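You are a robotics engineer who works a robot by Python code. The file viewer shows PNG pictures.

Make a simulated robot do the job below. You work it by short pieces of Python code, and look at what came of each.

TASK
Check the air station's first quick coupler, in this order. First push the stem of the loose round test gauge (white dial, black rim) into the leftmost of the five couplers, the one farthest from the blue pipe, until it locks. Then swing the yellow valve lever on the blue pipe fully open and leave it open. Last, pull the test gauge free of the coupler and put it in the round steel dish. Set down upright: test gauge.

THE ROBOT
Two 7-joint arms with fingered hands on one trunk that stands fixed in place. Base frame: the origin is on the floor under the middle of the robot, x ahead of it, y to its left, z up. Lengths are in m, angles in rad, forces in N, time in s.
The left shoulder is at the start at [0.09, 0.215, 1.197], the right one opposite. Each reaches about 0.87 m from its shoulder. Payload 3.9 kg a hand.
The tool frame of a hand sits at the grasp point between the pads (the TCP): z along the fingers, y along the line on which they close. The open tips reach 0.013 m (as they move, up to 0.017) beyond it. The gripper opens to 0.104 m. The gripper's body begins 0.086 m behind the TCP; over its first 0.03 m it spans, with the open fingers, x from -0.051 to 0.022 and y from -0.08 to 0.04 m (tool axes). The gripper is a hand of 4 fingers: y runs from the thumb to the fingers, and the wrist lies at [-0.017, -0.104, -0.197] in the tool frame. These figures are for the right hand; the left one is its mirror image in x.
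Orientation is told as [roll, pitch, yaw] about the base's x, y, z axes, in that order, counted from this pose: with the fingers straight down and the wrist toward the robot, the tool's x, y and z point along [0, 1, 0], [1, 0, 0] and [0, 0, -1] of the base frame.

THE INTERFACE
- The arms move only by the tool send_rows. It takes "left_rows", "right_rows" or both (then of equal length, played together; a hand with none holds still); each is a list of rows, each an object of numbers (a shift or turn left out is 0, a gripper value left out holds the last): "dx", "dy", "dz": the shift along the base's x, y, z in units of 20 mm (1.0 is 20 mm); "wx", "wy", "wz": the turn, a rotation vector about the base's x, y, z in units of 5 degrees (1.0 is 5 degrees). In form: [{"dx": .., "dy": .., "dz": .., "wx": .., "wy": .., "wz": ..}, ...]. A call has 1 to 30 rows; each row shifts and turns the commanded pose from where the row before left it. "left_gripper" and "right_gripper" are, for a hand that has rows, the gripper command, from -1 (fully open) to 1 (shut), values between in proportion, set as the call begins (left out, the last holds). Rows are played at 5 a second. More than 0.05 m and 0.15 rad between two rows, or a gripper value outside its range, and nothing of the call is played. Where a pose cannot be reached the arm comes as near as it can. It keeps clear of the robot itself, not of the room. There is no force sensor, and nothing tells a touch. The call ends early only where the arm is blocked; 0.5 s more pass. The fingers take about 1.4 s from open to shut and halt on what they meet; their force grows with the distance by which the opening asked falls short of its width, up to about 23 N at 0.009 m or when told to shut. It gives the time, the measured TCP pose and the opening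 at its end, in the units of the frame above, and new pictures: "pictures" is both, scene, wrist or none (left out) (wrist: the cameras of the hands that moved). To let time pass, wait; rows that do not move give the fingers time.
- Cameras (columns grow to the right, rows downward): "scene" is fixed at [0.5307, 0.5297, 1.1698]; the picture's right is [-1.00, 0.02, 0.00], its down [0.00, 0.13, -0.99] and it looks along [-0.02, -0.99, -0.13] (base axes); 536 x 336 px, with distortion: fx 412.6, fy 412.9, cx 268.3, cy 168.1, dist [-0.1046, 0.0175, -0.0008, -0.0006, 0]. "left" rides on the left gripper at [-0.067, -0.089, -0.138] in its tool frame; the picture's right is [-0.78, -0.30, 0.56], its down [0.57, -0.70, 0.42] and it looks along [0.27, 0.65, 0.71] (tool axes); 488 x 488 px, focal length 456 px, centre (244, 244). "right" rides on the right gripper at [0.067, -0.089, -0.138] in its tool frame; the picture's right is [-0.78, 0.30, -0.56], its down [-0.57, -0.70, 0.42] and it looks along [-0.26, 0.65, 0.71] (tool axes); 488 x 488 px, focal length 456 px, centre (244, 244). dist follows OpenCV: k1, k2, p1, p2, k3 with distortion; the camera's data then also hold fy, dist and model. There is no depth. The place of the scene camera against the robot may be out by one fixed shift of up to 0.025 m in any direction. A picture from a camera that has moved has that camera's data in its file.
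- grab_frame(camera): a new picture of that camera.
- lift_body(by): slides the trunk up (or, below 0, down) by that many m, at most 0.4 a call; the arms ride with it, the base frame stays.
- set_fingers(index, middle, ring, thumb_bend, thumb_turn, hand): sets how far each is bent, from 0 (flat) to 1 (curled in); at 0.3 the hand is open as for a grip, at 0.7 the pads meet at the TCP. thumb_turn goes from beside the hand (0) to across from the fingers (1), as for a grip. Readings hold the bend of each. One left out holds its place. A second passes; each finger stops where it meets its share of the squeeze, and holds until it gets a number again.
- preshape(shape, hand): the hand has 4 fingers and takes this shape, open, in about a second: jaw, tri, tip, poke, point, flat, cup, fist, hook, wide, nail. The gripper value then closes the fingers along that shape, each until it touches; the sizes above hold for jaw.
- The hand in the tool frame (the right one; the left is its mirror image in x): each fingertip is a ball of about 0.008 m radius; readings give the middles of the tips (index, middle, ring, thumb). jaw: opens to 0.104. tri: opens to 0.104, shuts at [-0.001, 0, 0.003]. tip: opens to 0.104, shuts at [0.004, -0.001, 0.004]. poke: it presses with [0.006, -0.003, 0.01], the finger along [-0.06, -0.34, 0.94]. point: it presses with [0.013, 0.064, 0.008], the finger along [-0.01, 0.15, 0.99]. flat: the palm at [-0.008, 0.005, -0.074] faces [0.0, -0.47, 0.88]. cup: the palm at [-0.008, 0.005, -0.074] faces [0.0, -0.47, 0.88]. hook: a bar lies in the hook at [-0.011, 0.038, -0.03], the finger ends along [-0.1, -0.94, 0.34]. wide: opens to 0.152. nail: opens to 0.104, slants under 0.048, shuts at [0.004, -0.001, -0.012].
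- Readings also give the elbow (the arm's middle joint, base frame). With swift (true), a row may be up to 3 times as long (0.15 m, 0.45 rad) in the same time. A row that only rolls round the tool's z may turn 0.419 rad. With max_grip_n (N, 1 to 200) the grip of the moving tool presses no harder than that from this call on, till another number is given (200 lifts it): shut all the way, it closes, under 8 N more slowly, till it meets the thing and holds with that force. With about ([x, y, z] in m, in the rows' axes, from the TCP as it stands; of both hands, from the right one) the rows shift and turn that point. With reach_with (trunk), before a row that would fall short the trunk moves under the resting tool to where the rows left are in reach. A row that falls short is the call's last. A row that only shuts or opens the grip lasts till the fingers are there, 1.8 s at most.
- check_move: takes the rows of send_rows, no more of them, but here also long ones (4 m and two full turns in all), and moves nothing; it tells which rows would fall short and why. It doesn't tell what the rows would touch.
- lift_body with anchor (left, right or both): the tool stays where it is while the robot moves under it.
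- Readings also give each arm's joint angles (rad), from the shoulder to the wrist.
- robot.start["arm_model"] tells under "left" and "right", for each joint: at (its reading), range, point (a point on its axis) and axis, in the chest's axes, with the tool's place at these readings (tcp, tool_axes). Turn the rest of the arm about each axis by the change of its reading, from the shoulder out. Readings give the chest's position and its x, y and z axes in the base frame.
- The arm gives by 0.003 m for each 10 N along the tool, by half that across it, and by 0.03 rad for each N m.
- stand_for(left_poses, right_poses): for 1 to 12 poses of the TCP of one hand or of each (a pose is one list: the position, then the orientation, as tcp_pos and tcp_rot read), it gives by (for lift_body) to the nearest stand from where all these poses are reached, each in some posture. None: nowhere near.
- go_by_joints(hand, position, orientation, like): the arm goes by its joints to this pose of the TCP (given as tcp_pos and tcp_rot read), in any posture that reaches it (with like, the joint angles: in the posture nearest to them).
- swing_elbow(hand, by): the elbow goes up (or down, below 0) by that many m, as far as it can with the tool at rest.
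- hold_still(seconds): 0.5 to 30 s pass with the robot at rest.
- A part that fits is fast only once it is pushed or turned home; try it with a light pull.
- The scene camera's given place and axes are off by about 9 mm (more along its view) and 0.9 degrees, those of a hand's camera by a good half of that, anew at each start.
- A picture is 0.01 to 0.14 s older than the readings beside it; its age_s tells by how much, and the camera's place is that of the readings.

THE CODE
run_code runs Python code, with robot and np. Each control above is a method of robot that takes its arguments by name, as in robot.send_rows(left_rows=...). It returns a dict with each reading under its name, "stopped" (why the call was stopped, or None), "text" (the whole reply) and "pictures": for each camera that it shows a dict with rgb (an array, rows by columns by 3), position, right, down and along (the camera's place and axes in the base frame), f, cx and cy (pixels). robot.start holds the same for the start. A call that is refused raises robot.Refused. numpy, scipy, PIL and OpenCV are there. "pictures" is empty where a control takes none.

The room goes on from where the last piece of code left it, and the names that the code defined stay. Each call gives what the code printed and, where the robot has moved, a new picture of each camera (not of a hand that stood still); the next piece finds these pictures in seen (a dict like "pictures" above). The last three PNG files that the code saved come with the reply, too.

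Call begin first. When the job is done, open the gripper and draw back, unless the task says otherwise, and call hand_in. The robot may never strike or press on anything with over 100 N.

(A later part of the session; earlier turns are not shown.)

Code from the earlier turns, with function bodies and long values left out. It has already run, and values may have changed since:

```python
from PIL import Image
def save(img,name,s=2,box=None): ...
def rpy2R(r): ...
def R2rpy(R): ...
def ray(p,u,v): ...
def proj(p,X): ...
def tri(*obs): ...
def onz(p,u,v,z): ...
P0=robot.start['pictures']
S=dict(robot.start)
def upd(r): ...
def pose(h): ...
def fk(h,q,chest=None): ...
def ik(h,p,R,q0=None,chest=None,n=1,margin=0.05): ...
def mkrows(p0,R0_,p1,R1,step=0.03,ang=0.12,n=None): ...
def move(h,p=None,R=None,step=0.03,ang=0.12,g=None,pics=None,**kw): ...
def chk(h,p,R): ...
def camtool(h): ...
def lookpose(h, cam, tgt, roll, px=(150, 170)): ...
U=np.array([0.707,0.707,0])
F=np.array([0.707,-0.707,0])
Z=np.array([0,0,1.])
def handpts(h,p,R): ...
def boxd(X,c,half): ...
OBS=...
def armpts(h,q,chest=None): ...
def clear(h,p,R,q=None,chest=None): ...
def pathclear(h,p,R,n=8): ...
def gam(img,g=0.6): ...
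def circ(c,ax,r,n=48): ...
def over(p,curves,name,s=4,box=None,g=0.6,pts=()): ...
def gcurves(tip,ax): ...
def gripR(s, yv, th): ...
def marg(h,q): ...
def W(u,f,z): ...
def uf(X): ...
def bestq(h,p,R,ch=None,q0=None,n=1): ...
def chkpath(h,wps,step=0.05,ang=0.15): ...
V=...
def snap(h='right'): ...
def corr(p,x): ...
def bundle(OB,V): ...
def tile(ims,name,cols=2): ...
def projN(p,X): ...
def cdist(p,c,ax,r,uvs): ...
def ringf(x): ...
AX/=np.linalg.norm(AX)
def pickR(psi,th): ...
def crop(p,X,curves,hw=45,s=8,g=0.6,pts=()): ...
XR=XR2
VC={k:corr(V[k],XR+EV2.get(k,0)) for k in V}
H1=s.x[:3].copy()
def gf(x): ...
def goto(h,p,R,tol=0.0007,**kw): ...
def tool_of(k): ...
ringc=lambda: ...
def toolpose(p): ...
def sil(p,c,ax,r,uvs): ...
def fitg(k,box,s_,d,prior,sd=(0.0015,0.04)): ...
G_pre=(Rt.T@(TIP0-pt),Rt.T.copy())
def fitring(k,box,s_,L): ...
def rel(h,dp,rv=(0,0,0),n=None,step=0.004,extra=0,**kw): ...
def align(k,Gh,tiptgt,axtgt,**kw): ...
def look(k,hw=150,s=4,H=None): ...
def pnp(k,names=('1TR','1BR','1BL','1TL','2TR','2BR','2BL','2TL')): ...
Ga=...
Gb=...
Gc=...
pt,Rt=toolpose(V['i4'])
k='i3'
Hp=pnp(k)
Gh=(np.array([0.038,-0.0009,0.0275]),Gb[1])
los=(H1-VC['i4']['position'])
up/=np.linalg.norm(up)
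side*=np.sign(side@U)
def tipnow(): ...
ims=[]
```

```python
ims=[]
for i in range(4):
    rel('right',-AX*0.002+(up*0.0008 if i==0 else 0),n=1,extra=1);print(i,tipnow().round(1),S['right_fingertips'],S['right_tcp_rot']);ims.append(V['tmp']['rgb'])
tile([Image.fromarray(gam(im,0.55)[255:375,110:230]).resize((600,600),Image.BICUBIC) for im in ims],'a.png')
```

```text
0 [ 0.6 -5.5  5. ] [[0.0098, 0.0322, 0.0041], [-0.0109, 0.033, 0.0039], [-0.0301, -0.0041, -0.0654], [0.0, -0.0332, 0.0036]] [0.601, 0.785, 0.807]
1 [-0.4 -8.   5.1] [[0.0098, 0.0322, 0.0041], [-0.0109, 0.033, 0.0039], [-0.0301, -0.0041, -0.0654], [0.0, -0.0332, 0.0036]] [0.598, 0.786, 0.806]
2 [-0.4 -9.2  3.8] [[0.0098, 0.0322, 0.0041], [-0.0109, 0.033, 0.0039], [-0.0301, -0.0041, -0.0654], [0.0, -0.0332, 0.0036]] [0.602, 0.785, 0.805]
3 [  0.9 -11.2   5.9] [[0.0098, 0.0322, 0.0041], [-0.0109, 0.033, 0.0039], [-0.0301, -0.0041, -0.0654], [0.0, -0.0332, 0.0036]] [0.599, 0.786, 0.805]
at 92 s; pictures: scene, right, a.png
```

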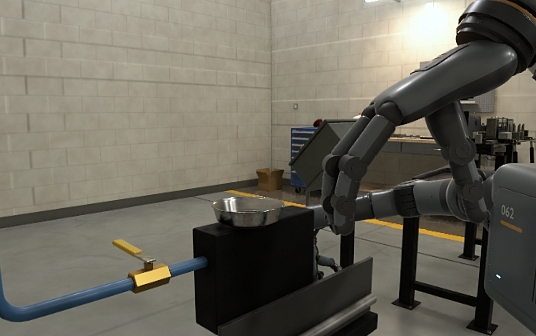

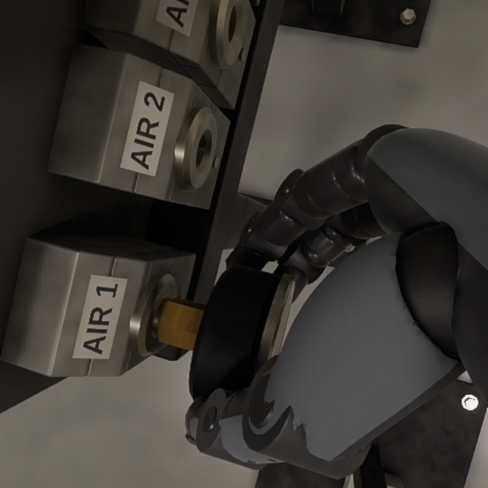

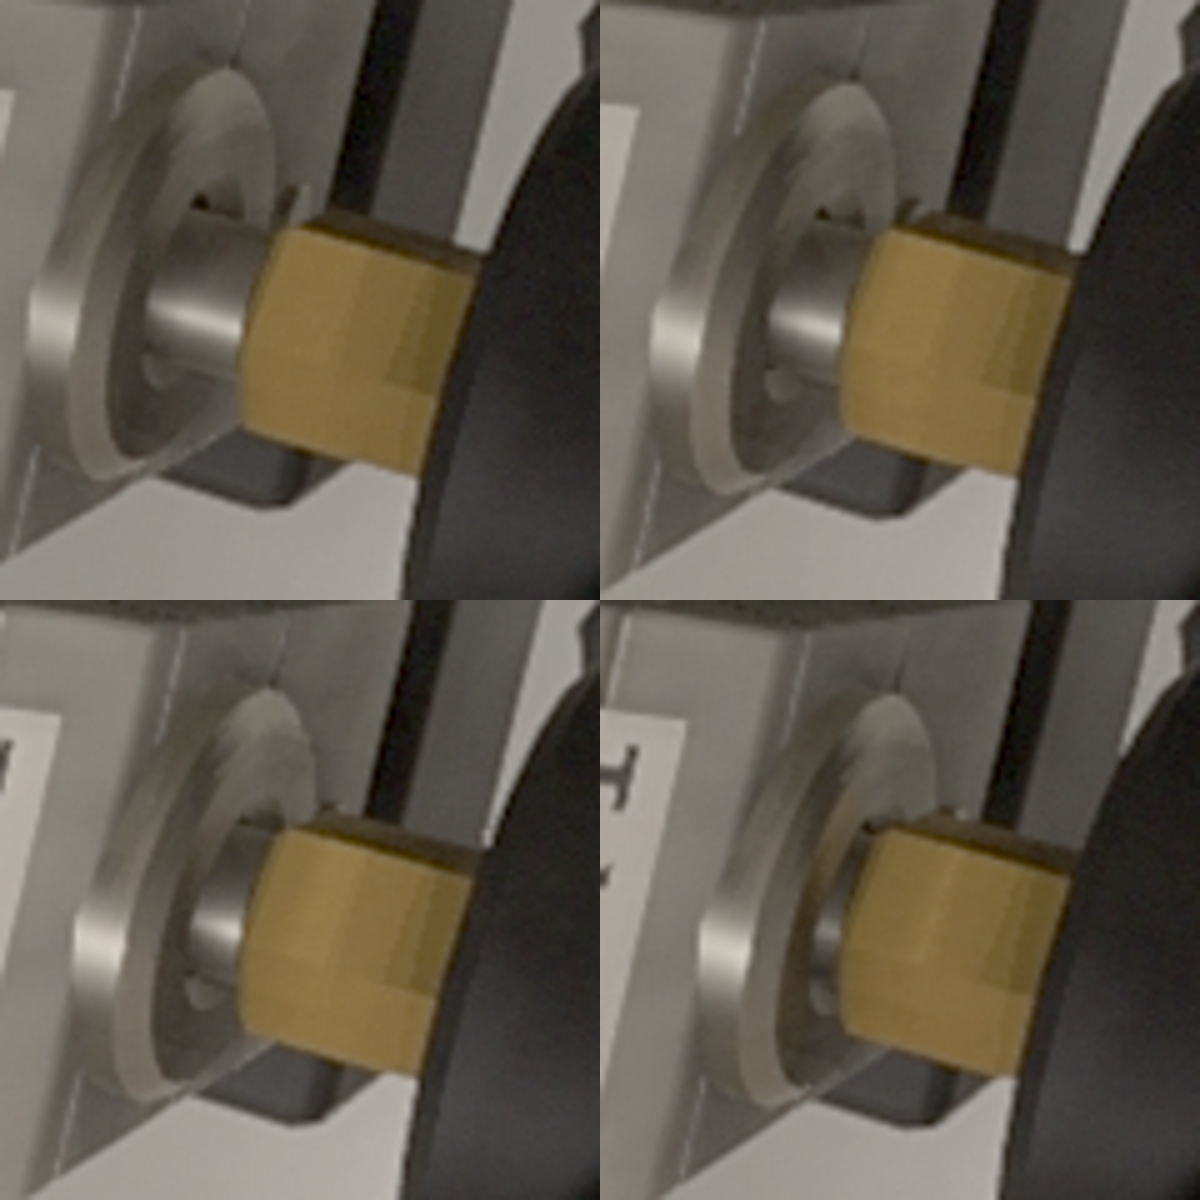

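```python
ims=[]
for i in range(4):
    rel('right',-AX*0.002,n=1,extra=1);print(i,tipnow().round(1),S['right_fingertips'],S['right_tcp_rot']);ims.append(V['tmp']['rgb'])
tile([Image.fromarray(gam(im,0.55)[255:375,110:230]).resize((600,600),Image.BICUBIC) for im in ims],'a.png')
```

```text
0 [  0.2 -12.7   5.7] [[0.0098, 0.0322, 0.0041], [-0.0109, 0.033, 0.0039], [-0.0301, -0.0041, -0.0654], [0.0, -0.0332, 0.0036]] [0.597, 0.787, 0.805]
1 [  1.8 -13.2   3.6] [[0.0101, 0.0305, 0.0042], [-0.011, 0.0311, 0.0038], [-0.0301, -0.0041, -0.0654], [-0.0009, -0.0328, 0.003]] [0.592, 0.786, 0.798]
2 [  2.5 -13.1   3.8] [[0.0101, 0.0305, 0.0042], [-0.011, 0.0311, 0.0038], [-0.0301, -0.0041, -0.0654], [-0.0009, -0.0328, 0.003]] [0.595, 0.783, 0.797]
3 [  1.  -12.9   4.3] [[0.0101, 0.0305, 0.0042], [-0.011, 0.0311, 0.0038], [-0.0301, -0.0041, -0.0654], [-0.0009, -0.0328, 0.003]] [0.591, 0.785, 0.792]
at 94 s; pictures: scene, a.png
```

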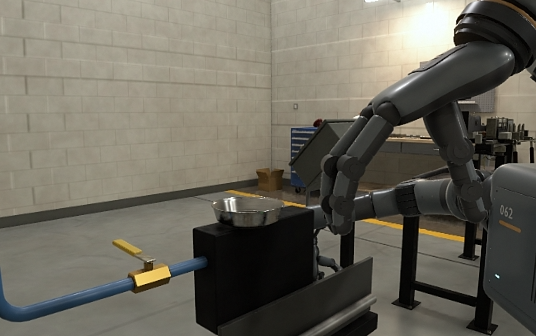

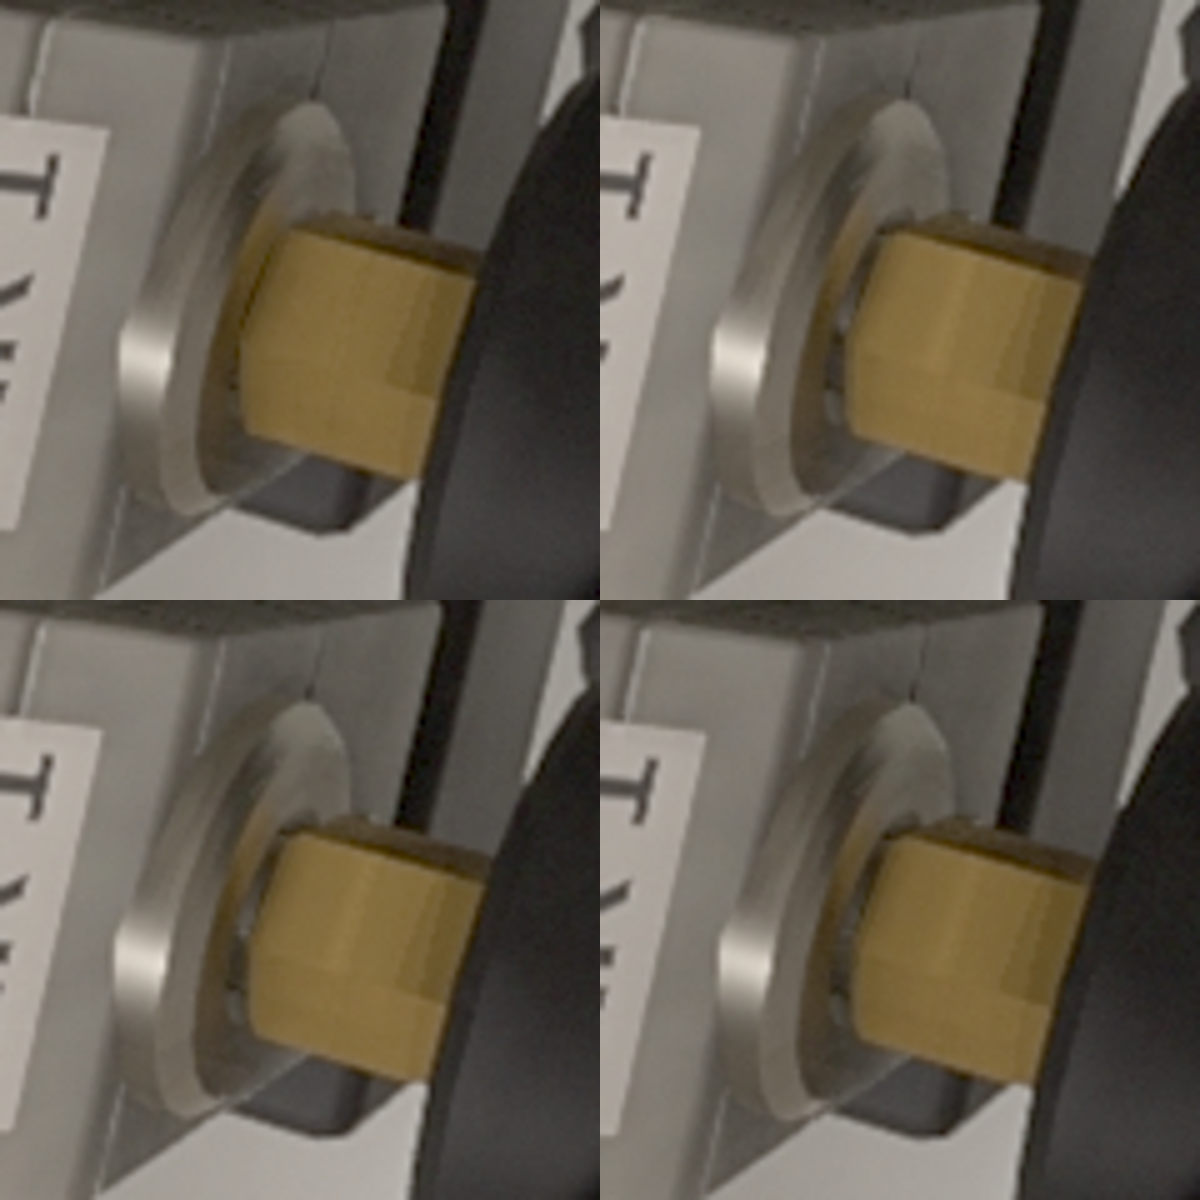

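```python
ims=[]
for i,d in enumerate((0.003,0.002,0.0015,0.0015)):
    rel('right',AX*d,n=1,extra=1);print(i,tipnow().round(1),S['right_fingertips'],S['right_tcp_rot']);ims.append(V['tmp']['rgb'])
tile([Image.fromarray(gam(im,0.55)[255:375,110:230]).resize((600,600),Image.BICUBIC) for im in ims],'a.png')
```

```text
0 [  0.1 -12.7   4.9] [[0.0101, 0.0305, 0.0042], [-0.011, 0.0311, 0.0038], [-0.0301, -0.0041, -0.0654], [-0.0009, -0.0328, 0.003]] [0.596, 0.782, 0.796]
1 [ -0.1 -13.1   4.2] [[0.0104, 0.0313, 0.0038], [-0.011, 0.0311, 0.0038], [-0.0301, -0.0041, -0.0654], [-0.0001, -0.0345, 0.0043]] [0.599, 0.782, 0.798]
2 [  1.4 -12.5   3.9] [[0.0104, 0.0313, 0.0038], [-0.011, 0.0311, 0.0038], [-0.0301, -0.0041, -0.0654], [-0.0001, -0.0345, 0.0043]] [0.605, 0.779, 0.805]
3 [  0.7 -13.1   2.8] [[0.0104, 0.0313, 0.0038], [-0.011, 0.0311, 0.0038], [-0.0301, -0.0041, -0.0654], [0.0014, -0.0345, 0.003]] [0.609, 0.781, 0.809]
at 96 s; pictures: scene, a.png
```

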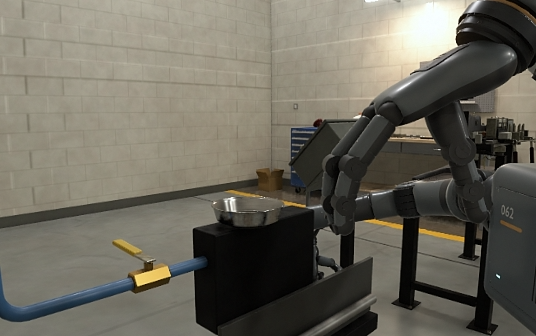

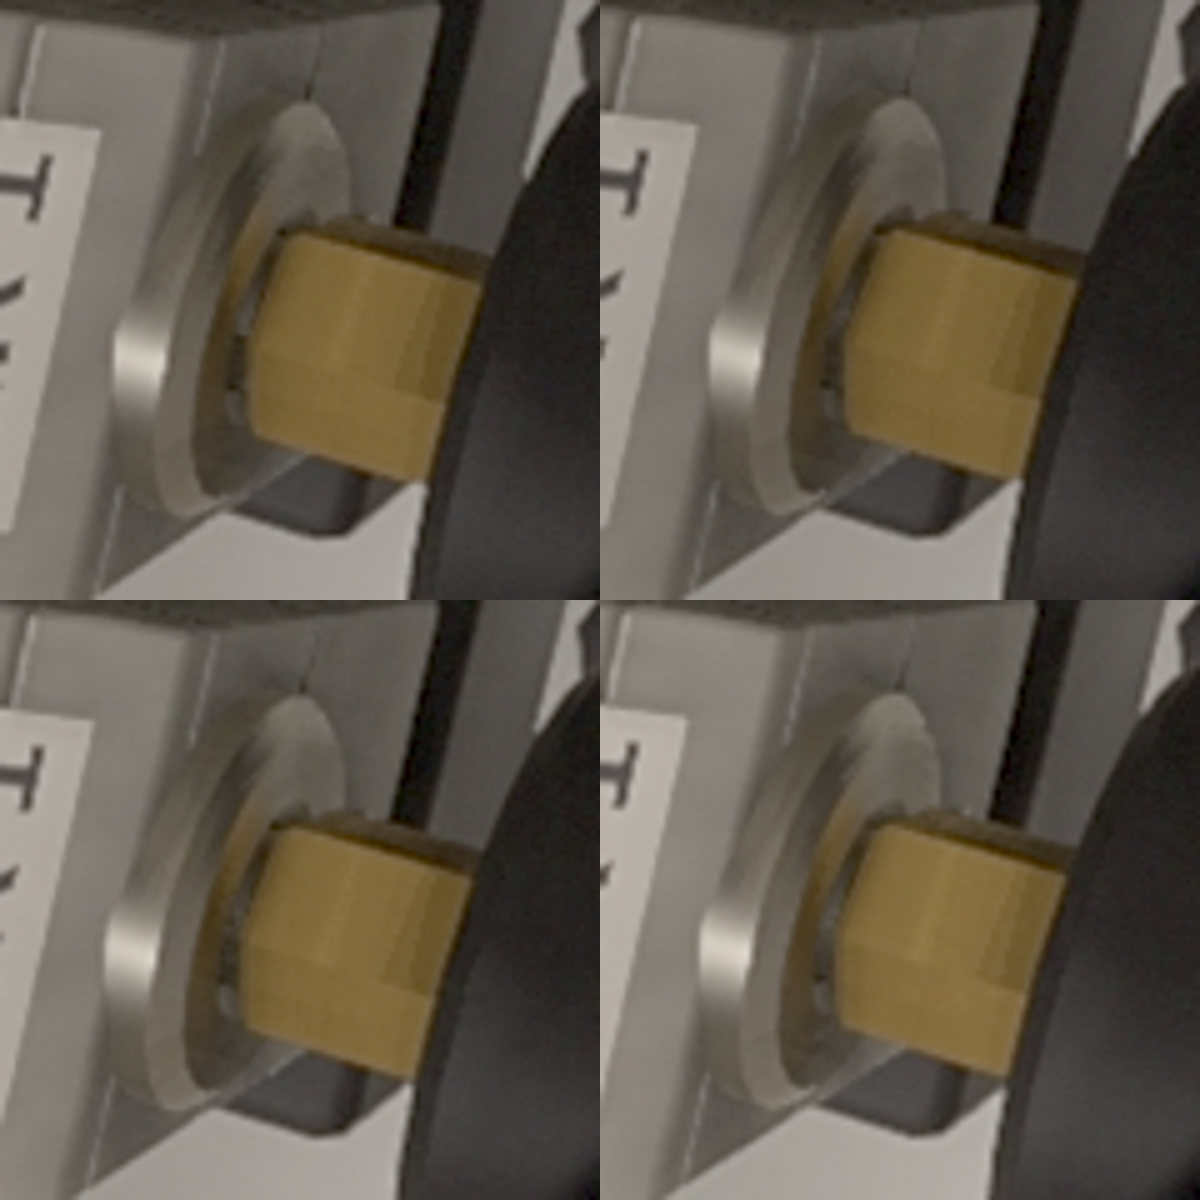

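```python
ims=[]
for i,d in enumerate((0.001,0.001,-0.002,-0.0015)):
    rel('right',AX*d,n=1,extra=1);print(i,tipnow().round(1),S['right_fingertips'],S['right_tcp_rot']);ims.append(V['tmp']['rgb'])
tile([Image.fromarray(gam(im,0.55)[255:375,110:230]).resize((600,600),Image.BICUBIC) for im in ims],'a.png')
```

```text
0 [  0.7 -12.8   2.9] [[0.0104, 0.0313, 0.0038], [-0.011, 0.0311, 0.0038], [-0.0301, -0.0041, -0.0654], [0.0014, -0.0345, 0.003]] [0.613, 0.779, 0.812]
1 [ -0.2 -11.3   4.6] [[0.0104, 0.0313, 0.0038], [-0.011, 0.0311, 0.0038], [-0.0301, -0.0041, -0.0654], [0.0014, -0.0345, 0.003]] [0.613, 0.776, 0.815]
2 [  1.2 -12.5   3.3] [[0.0104, 0.0313, 0.0038], [-0.011, 0.0311, 0.0038], [-0.0301, -0.0041, -0.0654], [0.0014, -0.0345, 0.003]] [0.609, 0.779, 0.81]
3 [ -0.5 -11.4   5. ] [[0.0104, 0.0313, 0.0038], [-0.011, 0.0311, 0.0038], [-0.0301, -0.0041, -0.0654], [-0.0005, -0.0342, 0.0032]] [0.605, 0.782, 0.807]
at 98 s; pictures: scene, a.png
```

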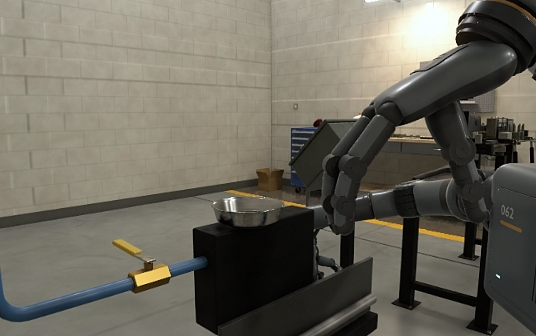

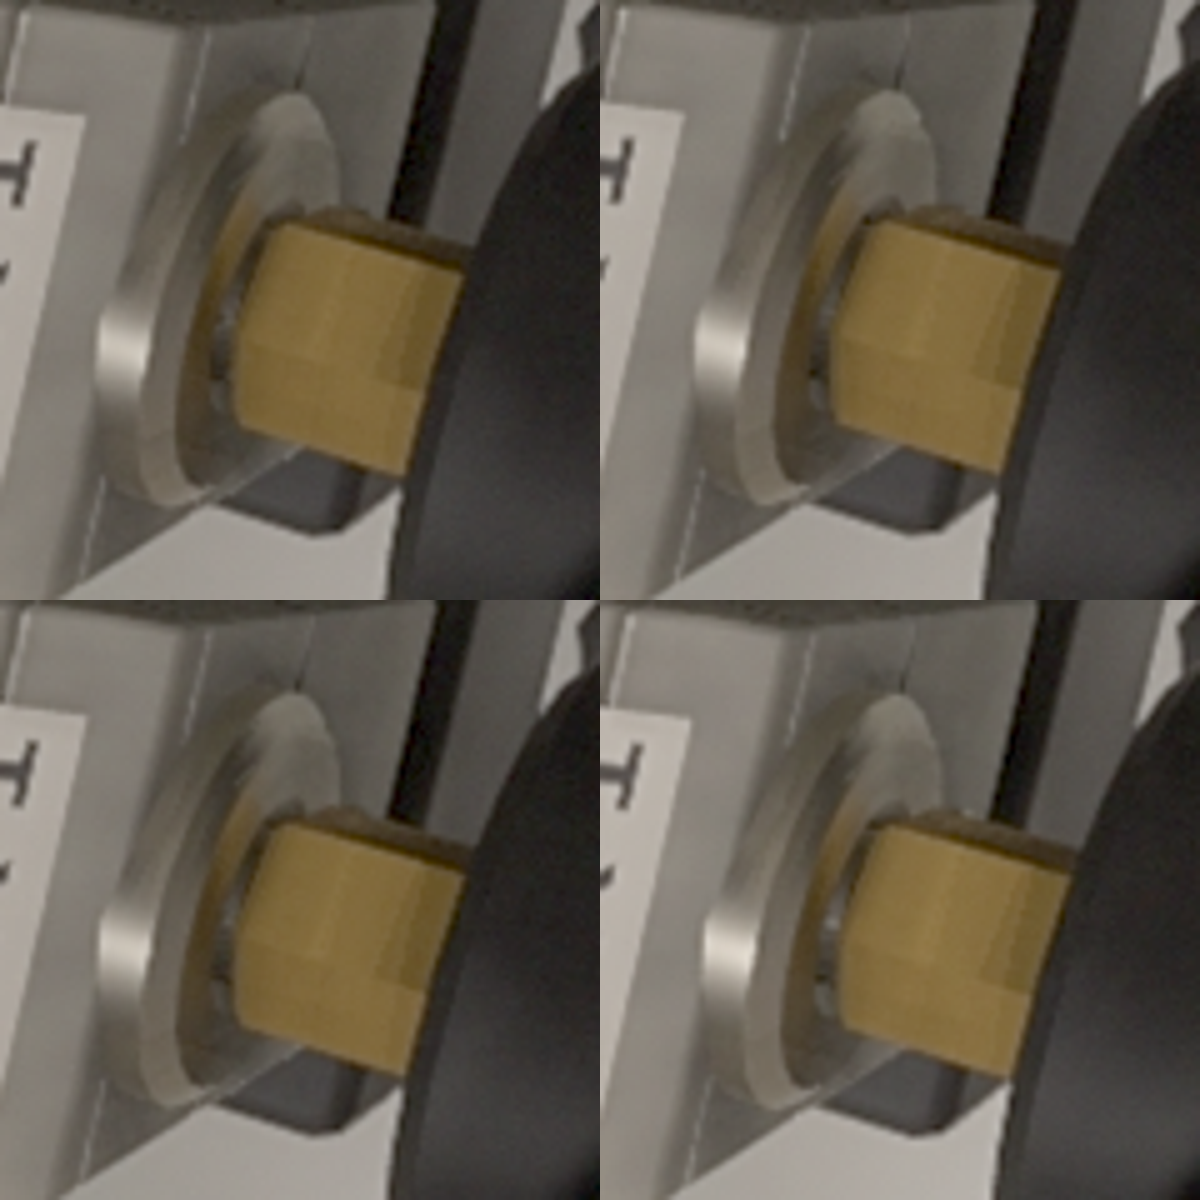

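```python
V['seat']=snap();SEAT=toolpose(V['seat']);SEATS=pose('right');print(SEAT[0],SEATS[0])
upd(robot.send_rows(right_rows=[{}]*4,right_gripper=-0.25));print(S['right_width'],tipnow())
upd(robot.send_rows(right_rows=[{}]*3,right_gripper=-0.7));print(S['right_width'])
V['rel']=snap();VC['rel']=corr(V['rel'],XR)
rel('right',-SEAT[1][:,2]*0.05,step=0.008)
V['rel2']=snap();VC['rel2']=corr(V['rel2'],XR)
GS=H1-AX*0.0133
crop(VC['rel'],GS+AX*0.03,gcurves(GS,AX),125,4,0.55).save('a.png')
crop(VC['rel2'],GS+AX*0.03,gcurves(GS,AX),125,4,0.55).save('b.png')
```

```text
[ 0.304  -0.6147  0.6596] [ 0.3037 -0.6139  0.6608]
0.0671 [ -0.8875 -15.3786   5.495 ]
0.0895
box 85 201
box 30 231
at 105 s; pictures: scene, right, a.png, b.png
```

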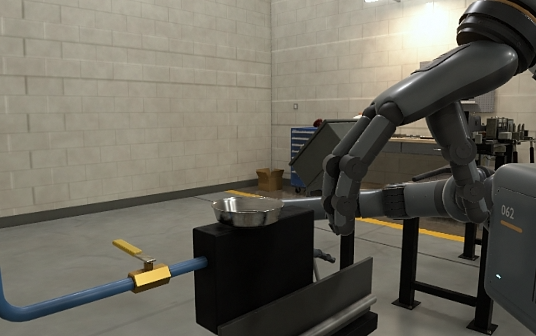

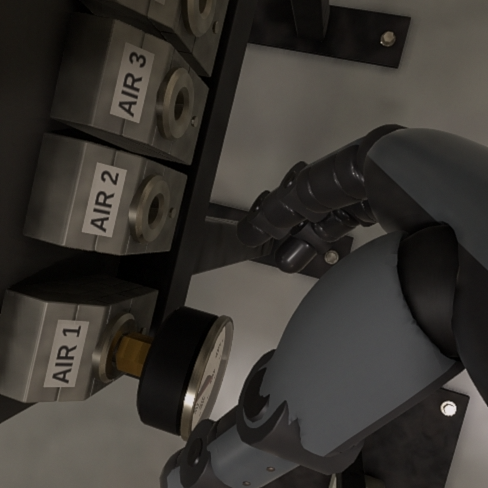

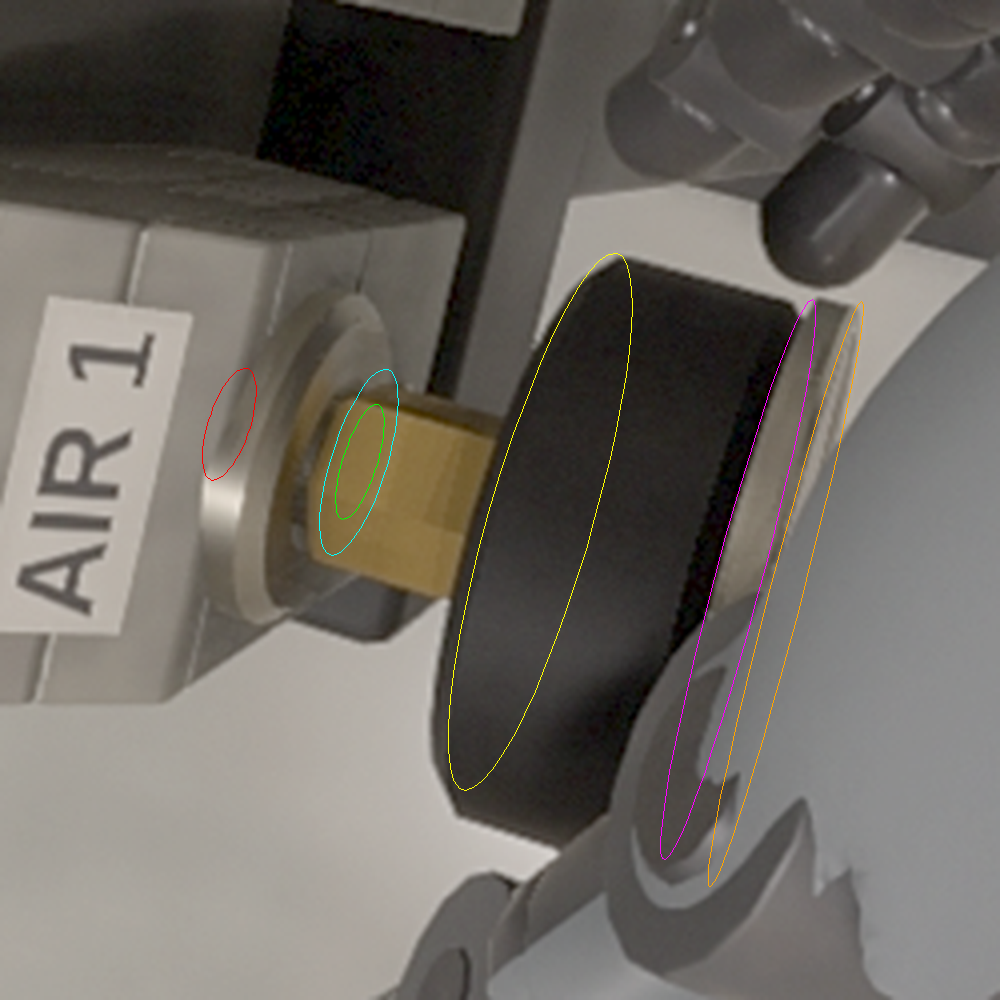

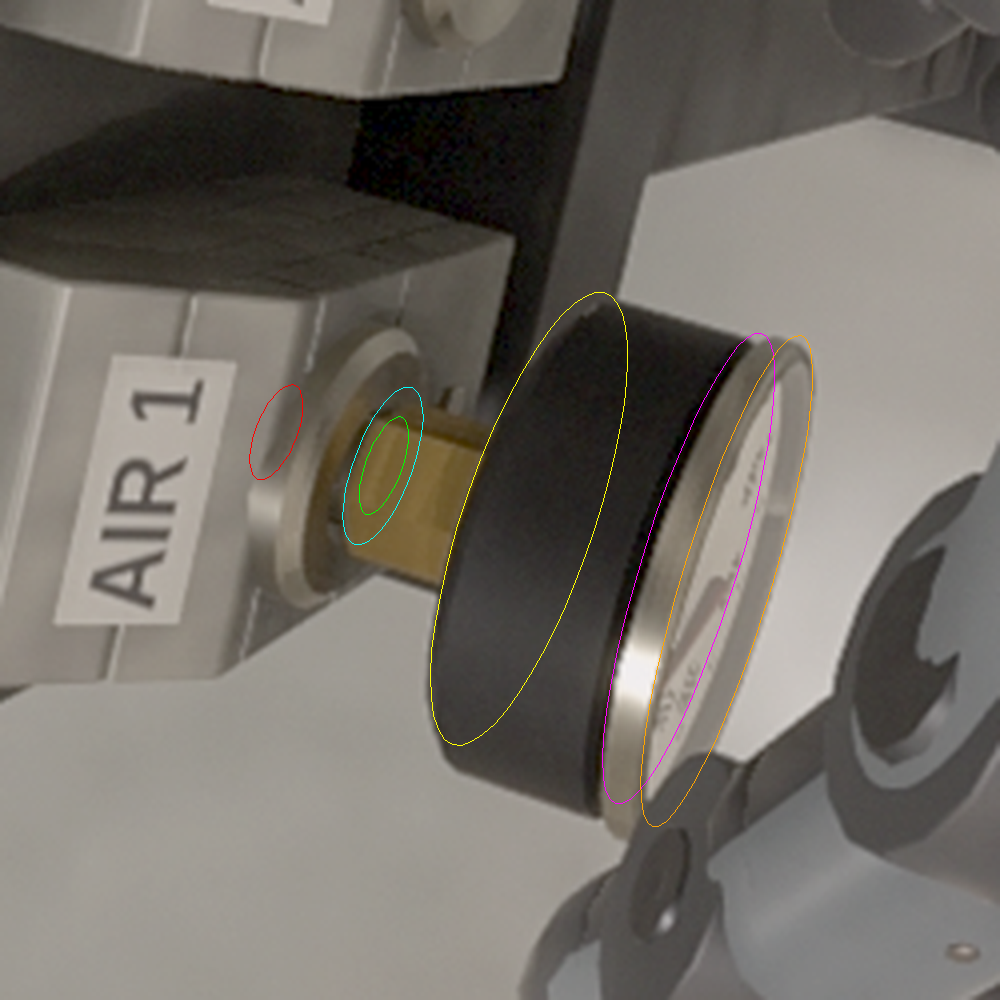

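```python
rel('right',-SEAT[1][:,2]*0.03+Z*0.02,step=0.012)
V['rel3']=snap();VC['rel3']=corr(V['rel3'],XR)
upd(robot.lift_body(by=0.17));print(pose('right')[0],S['chest position'])
VAL=np.array([0.716,-0.136,0.92])
OBS['pipe']=(W(0.40,0.60,0.875),[0.25,0.015,0.015]);OBS['riser']=(W(0.63,0.60,1.2),[0.05,0.05,0.6]);OBS['lever']=(W(0.41,0.655,0.92),[0.015,0.07,0.006]);OBS.pop('gauge')
print(uf(VAL),uf(onz(P0['scene'],114,242,0.922)),uf(onz(P0['left'],287,216,0.88)))
for cam in([0.58,-0.27,1.24],[0.62,-0.30,1.22]):
  for roll in np.radians([-60,-30,0,30]):
    p,R=lookpose('right',np.array(cam),VAL+F*0.04,roll,px=(150,150))
    e,q=bestq('right',p,R,None,[0.5,1.3,0,1.5,1.5,-1.5,-0.5])
    print(round(np.degrees(roll)),p,np.degrees(R2rpy(R)).round(),round(e,3),round(marg('right',q),2),q.round(2),clear('right',p,R,q))
```

```text
[ 0.3683 -0.6095  0.8961] [-0.0008, -0.0008, 1.1698]
[0.4101 0.6024 0.92  ] [0.4067 0.7497 0.922 ] [0.6448 0.609  0.88  ]
-60 [ 0.6989 -0.2828  1.1105] [-18.  17.  57.] 0.0 0.7 [ 1.56  1.12 -1.22  1.34  1.66 -1.3  -0.56] {}
-30 [ 0.6686 -0.2974  1.0901] [-3. 13. 35.] 0.0 0.73 [ 1.56  1.22 -1.3   1.38  1.8  -1.28 -0.13] {}
0 [ 0.6332 -0.2927  1.0735] [13. 16. 13.] 0.0 0.7 [ 1.33  1.32 -1.06  1.53  1.78 -1.31  0.38] {'dish': 0.054}
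30 [ 0.6022 -0.2699  1.0651] [27. 23. -8.] 0.0 0.73 [ 1.08  1.42 -0.82  1.73  1.78 -1.28  0.94] {'dish': 0.023}
-60 [ 0.7297 -0.2926  1.0822] [-12.  15.  63.] 0.0 0.67 [ 1.57  0.95 -1.24  0.97  1.81 -1.34 -0.84] {}
-30 [ 0.6991 -0.3078  1.0627] [ 4. 13. 41.] 0.0 0.67 [ 1.56  1.03 -1.32  0.98  1.94 -1.34 -0.41] {'dish': 0.079}
0 [ 0.6624 -0.3045  1.0489] [19. 18. 19.] 0.0 0.68 [ 1.45  1.17 -1.25  1.17  1.98 -1.32  0.11] {'dish': 0.052}
30 [ 0.6293 -0.2836  1.0447] [33. 28. -1.] 0.0 0.67 [ 1.16  1.28 -0.91  1.43  1.9  -1.34  0.72] {'block': 0.075, 'dish': 0.012}
at 109 s; pictures: scene, right, left
```

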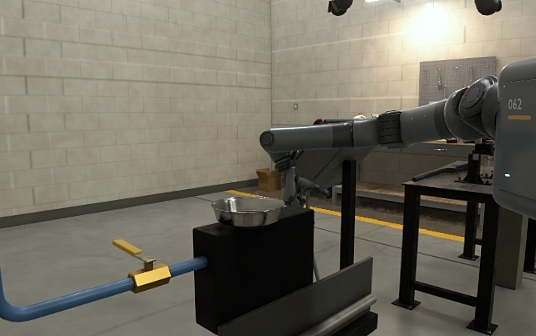

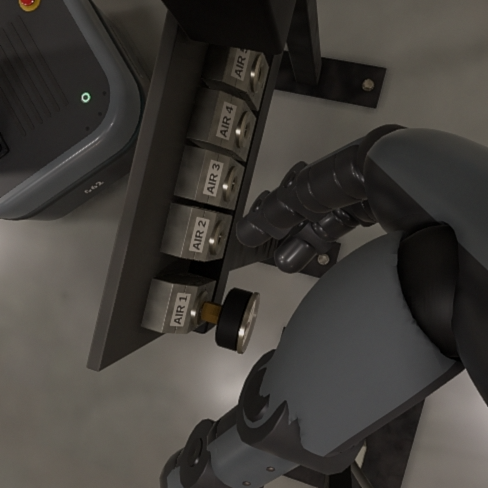

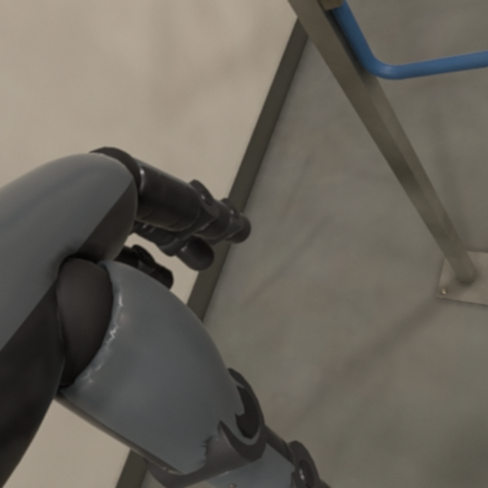

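```python
wps=[(np.array([0.41,-0.56,1.05]),rpy2R(np.radians([0,15,30]))),(np.array([0.52,-0.42,1.10]),rpy2R(np.radians([0,12,25]))),(np.array([0.6686,-0.2974,1.09]),rpy2R(np.radians([-3,13,35])))]
t=chkpath('right',wps);print(t)
if t.startswith('every'):
    for i,(a,b) in enumerate(wps):
        move('right',a,b);V['d%d'%i]=snap();VC['d%d'%i]=corr(V['d%d'%i],XR)
    save(gam(V['d1']['rgb'],0.7),'a.png',2);save(gam(V['d2']['rgb'],0.7),'b.png',2)
```

```text
every row is in reach
right at [ 0.4114 -0.5596  1.0519] [-0.004  0.258  0.522] err [1.4 0.4 1.9] 0.31 w 0.0894 q [-0.527, 1.555, 0.78, 1.723, 1.824, -1.499, -0.496]
right at [ 0.5175 -0.4217  1.0965] [0.    0.21  0.442] err [-2.5 -1.7 -3.5] 0.33 w 0.0894 q [-0.442, 2.089, 0.55, 1.728, 2.149, -1.124, -0.183]
right at [ 0.6395 -0.3209  1.0956] [-0.047  0.218  0.57 ] err [-29.1 -23.5   5.6] 2.48 w 0.0894 q [-1.152, 2.564, 1.223, 1.257, 2.173, -1.11, -0.264]
at 117 s; pictures: scene, right, a.png, b.png
```

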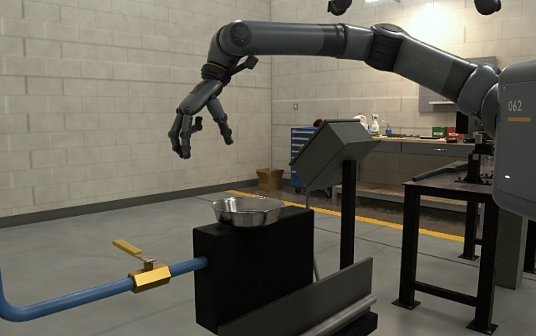

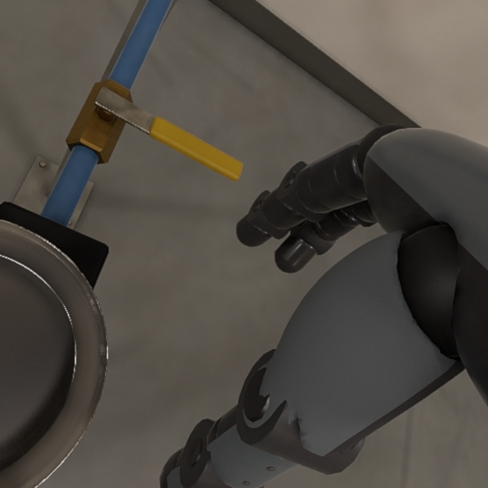

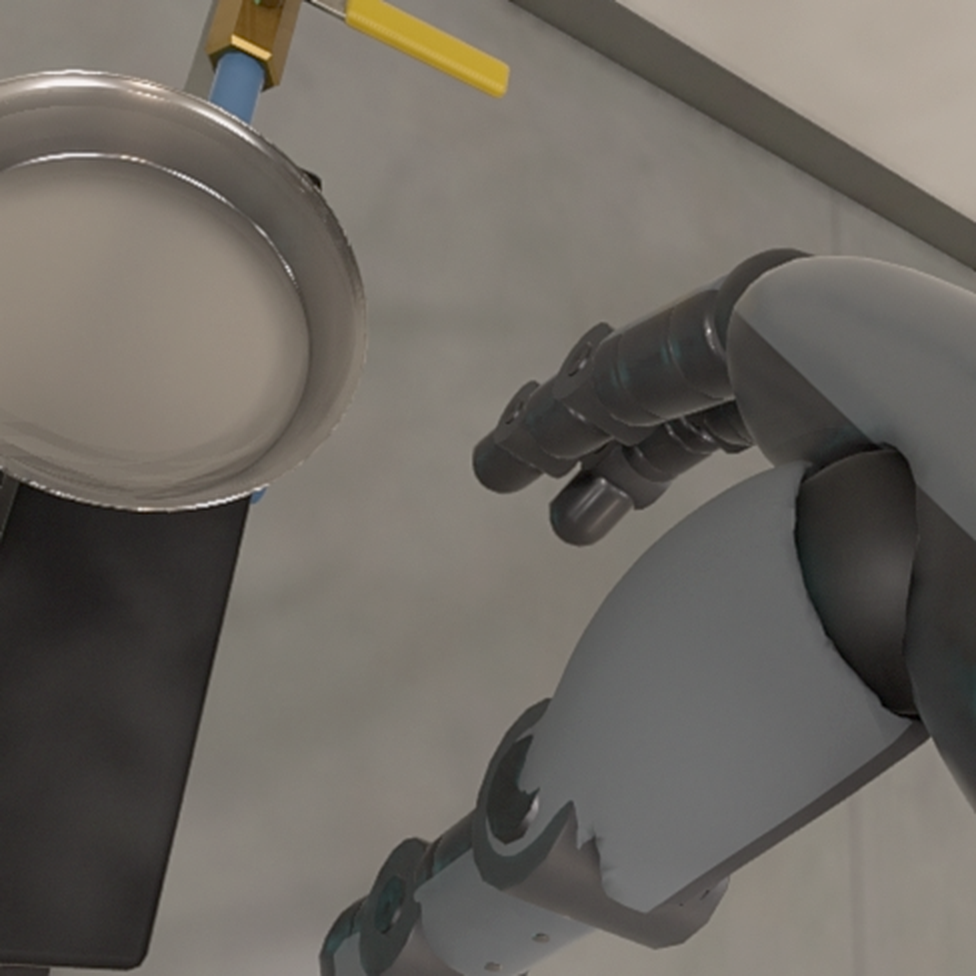

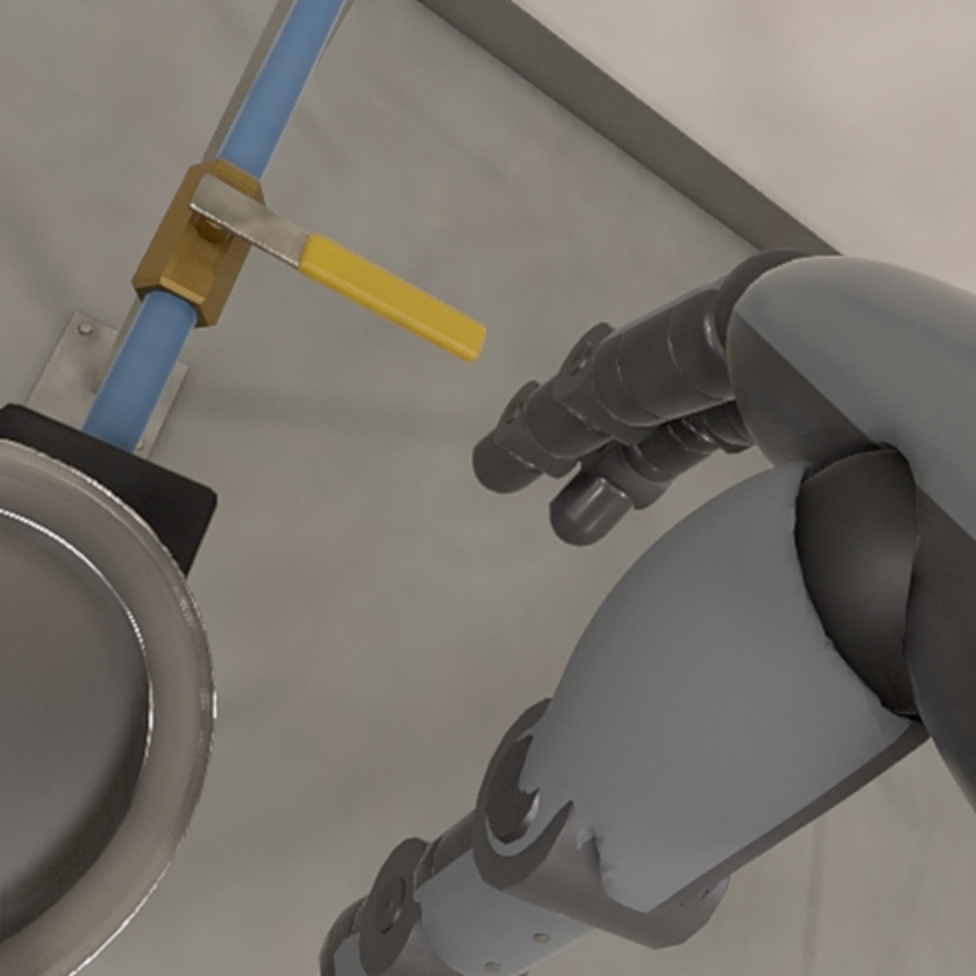

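```python
h2=lambda a,b:(a/2-.5,b/2-.5)
A,e=tri((VC['d1'],*h2(508,64)),(VC['d2'],*h2(487,325)));print(uf(A),e)
B,e=tri((VC['d1'],*h2(505,90)),(VC['d2'],*h2(478,355)));print(uf(B),e)
C_,e=tri((VC['d1'],*h2(347,20)),(VC['d2'],*h2(302,265)));print(uf(C_),e)
zl=(A[2]+B[2]+C_[2])/3
for uv in[(205,174),(191,204),(312,233),(302,265),(487,325),(478,355)]:print(uv,uf(onz(VC['d2'],*h2(*uv),zl)))
print(tri((VC['d2'],*h2(395,295)),(P0['scene'],126,246)))
save(gam(V['d2']['rgb'],0.6),'a.png',6,(55,65,255,195))
save(gam(seen['scene']['rgb'],0.7),'b.png',9,(100,225,220,305))
```

```text
[0.4189 0.7284 0.9204] [0.0003, 0.0003]
[0.4041 0.7298 0.9176] [0.0001, 0.0001]
[0.4056 0.6444 0.9086] [0.0002, 0.0002]
(205, 174) [0.416  0.595  0.9156]
(191, 204) [0.4003 0.5954 0.9156]
(312, 233) [0.4175 0.6422 0.9156]
(302, 265) [0.401  0.6436 0.9156]
(487, 325) [0.4224 0.7306 0.9156]
(478, 355) [0.4056 0.7307 0.9156]
(array([ 0.774 , -0.1955,  0.9268]), [0.0052, 0.0052])
at 117 s; pictures: a.png, b.png
```

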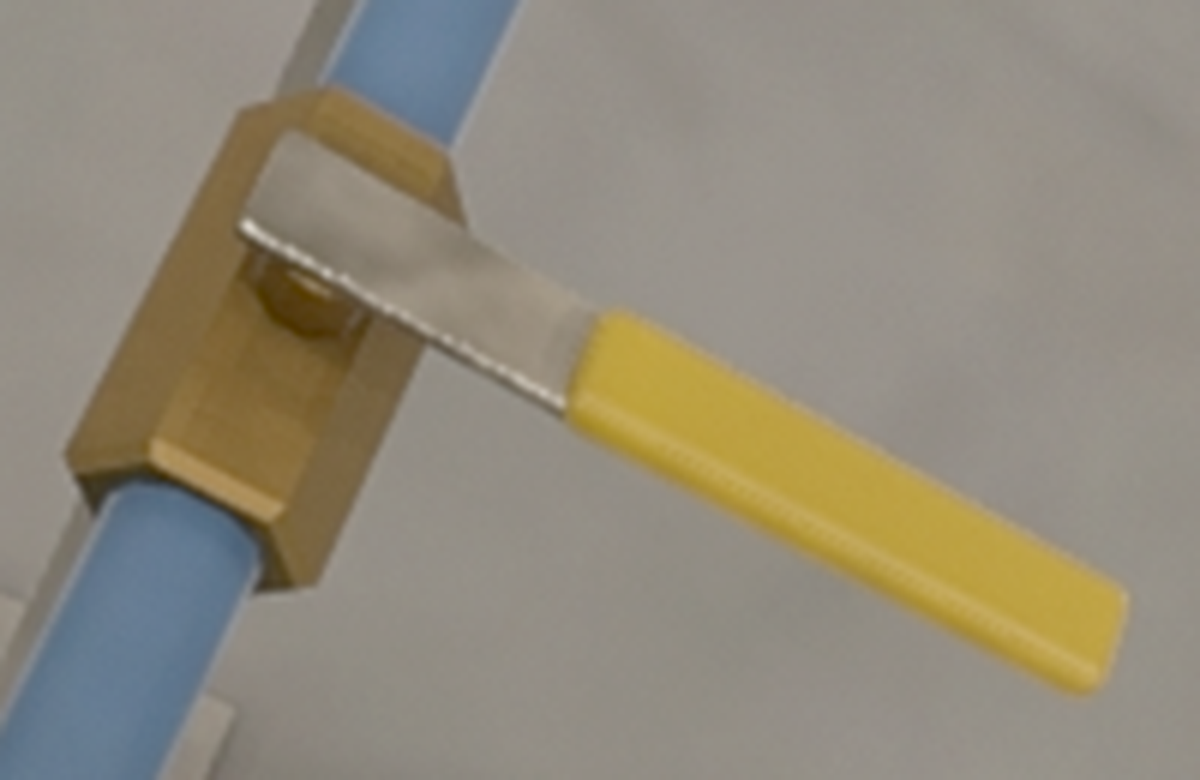

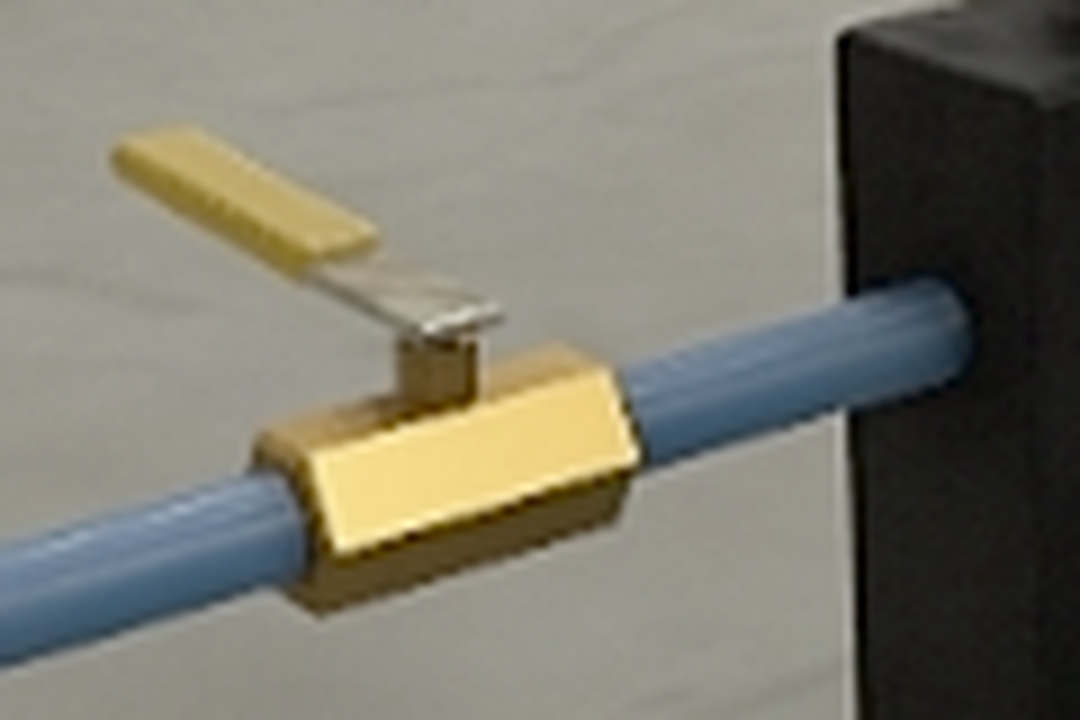

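```python
move('right',[0.50,-0.42,1.14],rpy2R(np.radians([0,0,15])))
PIV=W(0.411,0.605,0.912)
PK=np.array([0.006,-0.003,0.003])
def arcpt(a,r=0.10,off=0.0175):
    d=np.cos(a)*F+np.sin(a)*U;t=-np.sin(a)*F+np.cos(a)*U
    return PIV+r*d-off*t
for pit,yaw in[(-20,0),(-20,20),(-30,20),(-30,40)]:
    R=rpy2R(np.radians([0,pit,yaw]));q=[1.4,1.1,-1.2,1.2,1.7,-1.0,0]
    for a in(0,45,90):
        p=arcpt(np.radians(a))-R@PK;e,q=bestq('right',p,R,None,q)
        print(pit,yaw,a,p.round(3),round(e,3),round(marg('right',q),2),q.round(2),clear('right',p,R,q))
p,R=pose('right');print(bestq('right',p,R,None,[0.6,1.3,-0.3,1.9,1.5,-1.3,0]))
```

```text
right at [ 0.501  -0.4198  1.1397] [0.002 0.    0.262] err [ 1.   0.2 -0.3] 0.12 w 0.0894 q [-0.648, 1.759, 0.979, 1.951, 1.822, -1.164, 0.134]
-20 0 0 [ 0.778 -0.226  0.916] 0.0 1.1 [ 1.06  0.96 -1.28  1.41  0.42 -0.66  1.28] {'block': 0.041, 'dish': 0.003, 'pipe': 0.044, 'lever': 0.011}
-20 0 45 [ 0.82  -0.161  0.916] 0.0 1.11 [ 1.16  0.71 -1.3   1.14  0.46 -0.67  1.24] {'block': 0.07, 'dish': 0.027, 'pipe': 0.027, 'lever': -0.002}
-20 0 90 [ 0.803 -0.085  0.916] 0.0 1.02 [ 1.22  0.62 -1.38  1.18  0.41 -0.78  1.38] {'dish': 0.031, 'pipe': -0.008, 'riser': 0.013, 'lever': 0.029}
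-20 20 0 [ 0.78  -0.225  0.916] 0.0 1.16 [ 1.06  1.   -1.24  1.36  0.94 -0.38  0.6 ] {'block': 0.046, 'dish': -0.004, 'pipe': 0.061, 'lever': 0.013}
-20 20 45 [ 0.822 -0.16   0.916] 0.0 1.07 [ 1.16  0.75 -1.24  1.1   0.95 -0.42  0.56] {'block': 0.064, 'dish': 0.027, 'pipe': 0.044, 'riser': 0.068, 'lever': -0.002}
-20 20 90 [ 0.805 -0.084  0.916] 0.0 1.07 [ 1.18  0.67 -1.29  1.17  0.69 -0.48  0.87] {'dish': 0.029, 'pipe': -0.008, 'riser': 0.002, 'lever': 0.02}
-30 20 0 [ 0.78  -0.225  0.916] 0.0 1.19 [ 0.94  1.01 -1.22  1.32  0.26 -0.15  1.2 ] {'block': 0.033, 'dish': -0.029, 'pipe': 0.062, 'lever': 0.014}
-30 20 45 [ 0.821 -0.16   0.916] 0.0 1.1 [ 0.99  0.75 -1.11  1.14  0.49 -0.26  0.86] {'block': 0.035, 'dish': -0.006, 'pipe': 0.045, 'riser': 0.069, 'lever': -0.012}
-30 20 90 [ 0.804 -0.084  0.916] 0.0 1.09 [ 1.05  0.69 -1.23  1.18  0.18 -0.34  1.24] {'block': 0.052, 'dish': -0.004, 'pipe': -0.017, 'riser': 0.006, 'lever': 0.015}
-30 40 0 [ 0.781 -0.224  0.916] 0.0 1.04 [ 0.88  0.84 -0.68  1.13  1.83 -0.58 -0.77] {'block': 0.044, 'dish': -0.013, 'pipe': 0.08, 'lever': 0.016}
-30 40 45 [ 0.823 -0.159  0.916] 0.0 0.83 [ 1.03  0.61 -0.68  0.87  1.74 -0.59 -0.8 ] {'block': 0.05, 'dish': -0.001, 'pipe': 0.063, 'riser': 0.055, 'lever': -0.012}
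-30 40 90 [ 0.806 -0.083  0.916] 0.0 1.05 [ 1.07  0.65 -0.99  1.09  1.57 -0.36 -0.37] {'block': 0.051, 'dish': 0.002, 'pipe': -0.003, 'riser': 0.003, 'lever': 0.011}
(1.40169652848331e-05, array([-0.245 ,  1.6684,  0.6486,  1.9695,  1.7431, -1.2665,  0.154 ]))
at 118 s; pictures: scene, right
```

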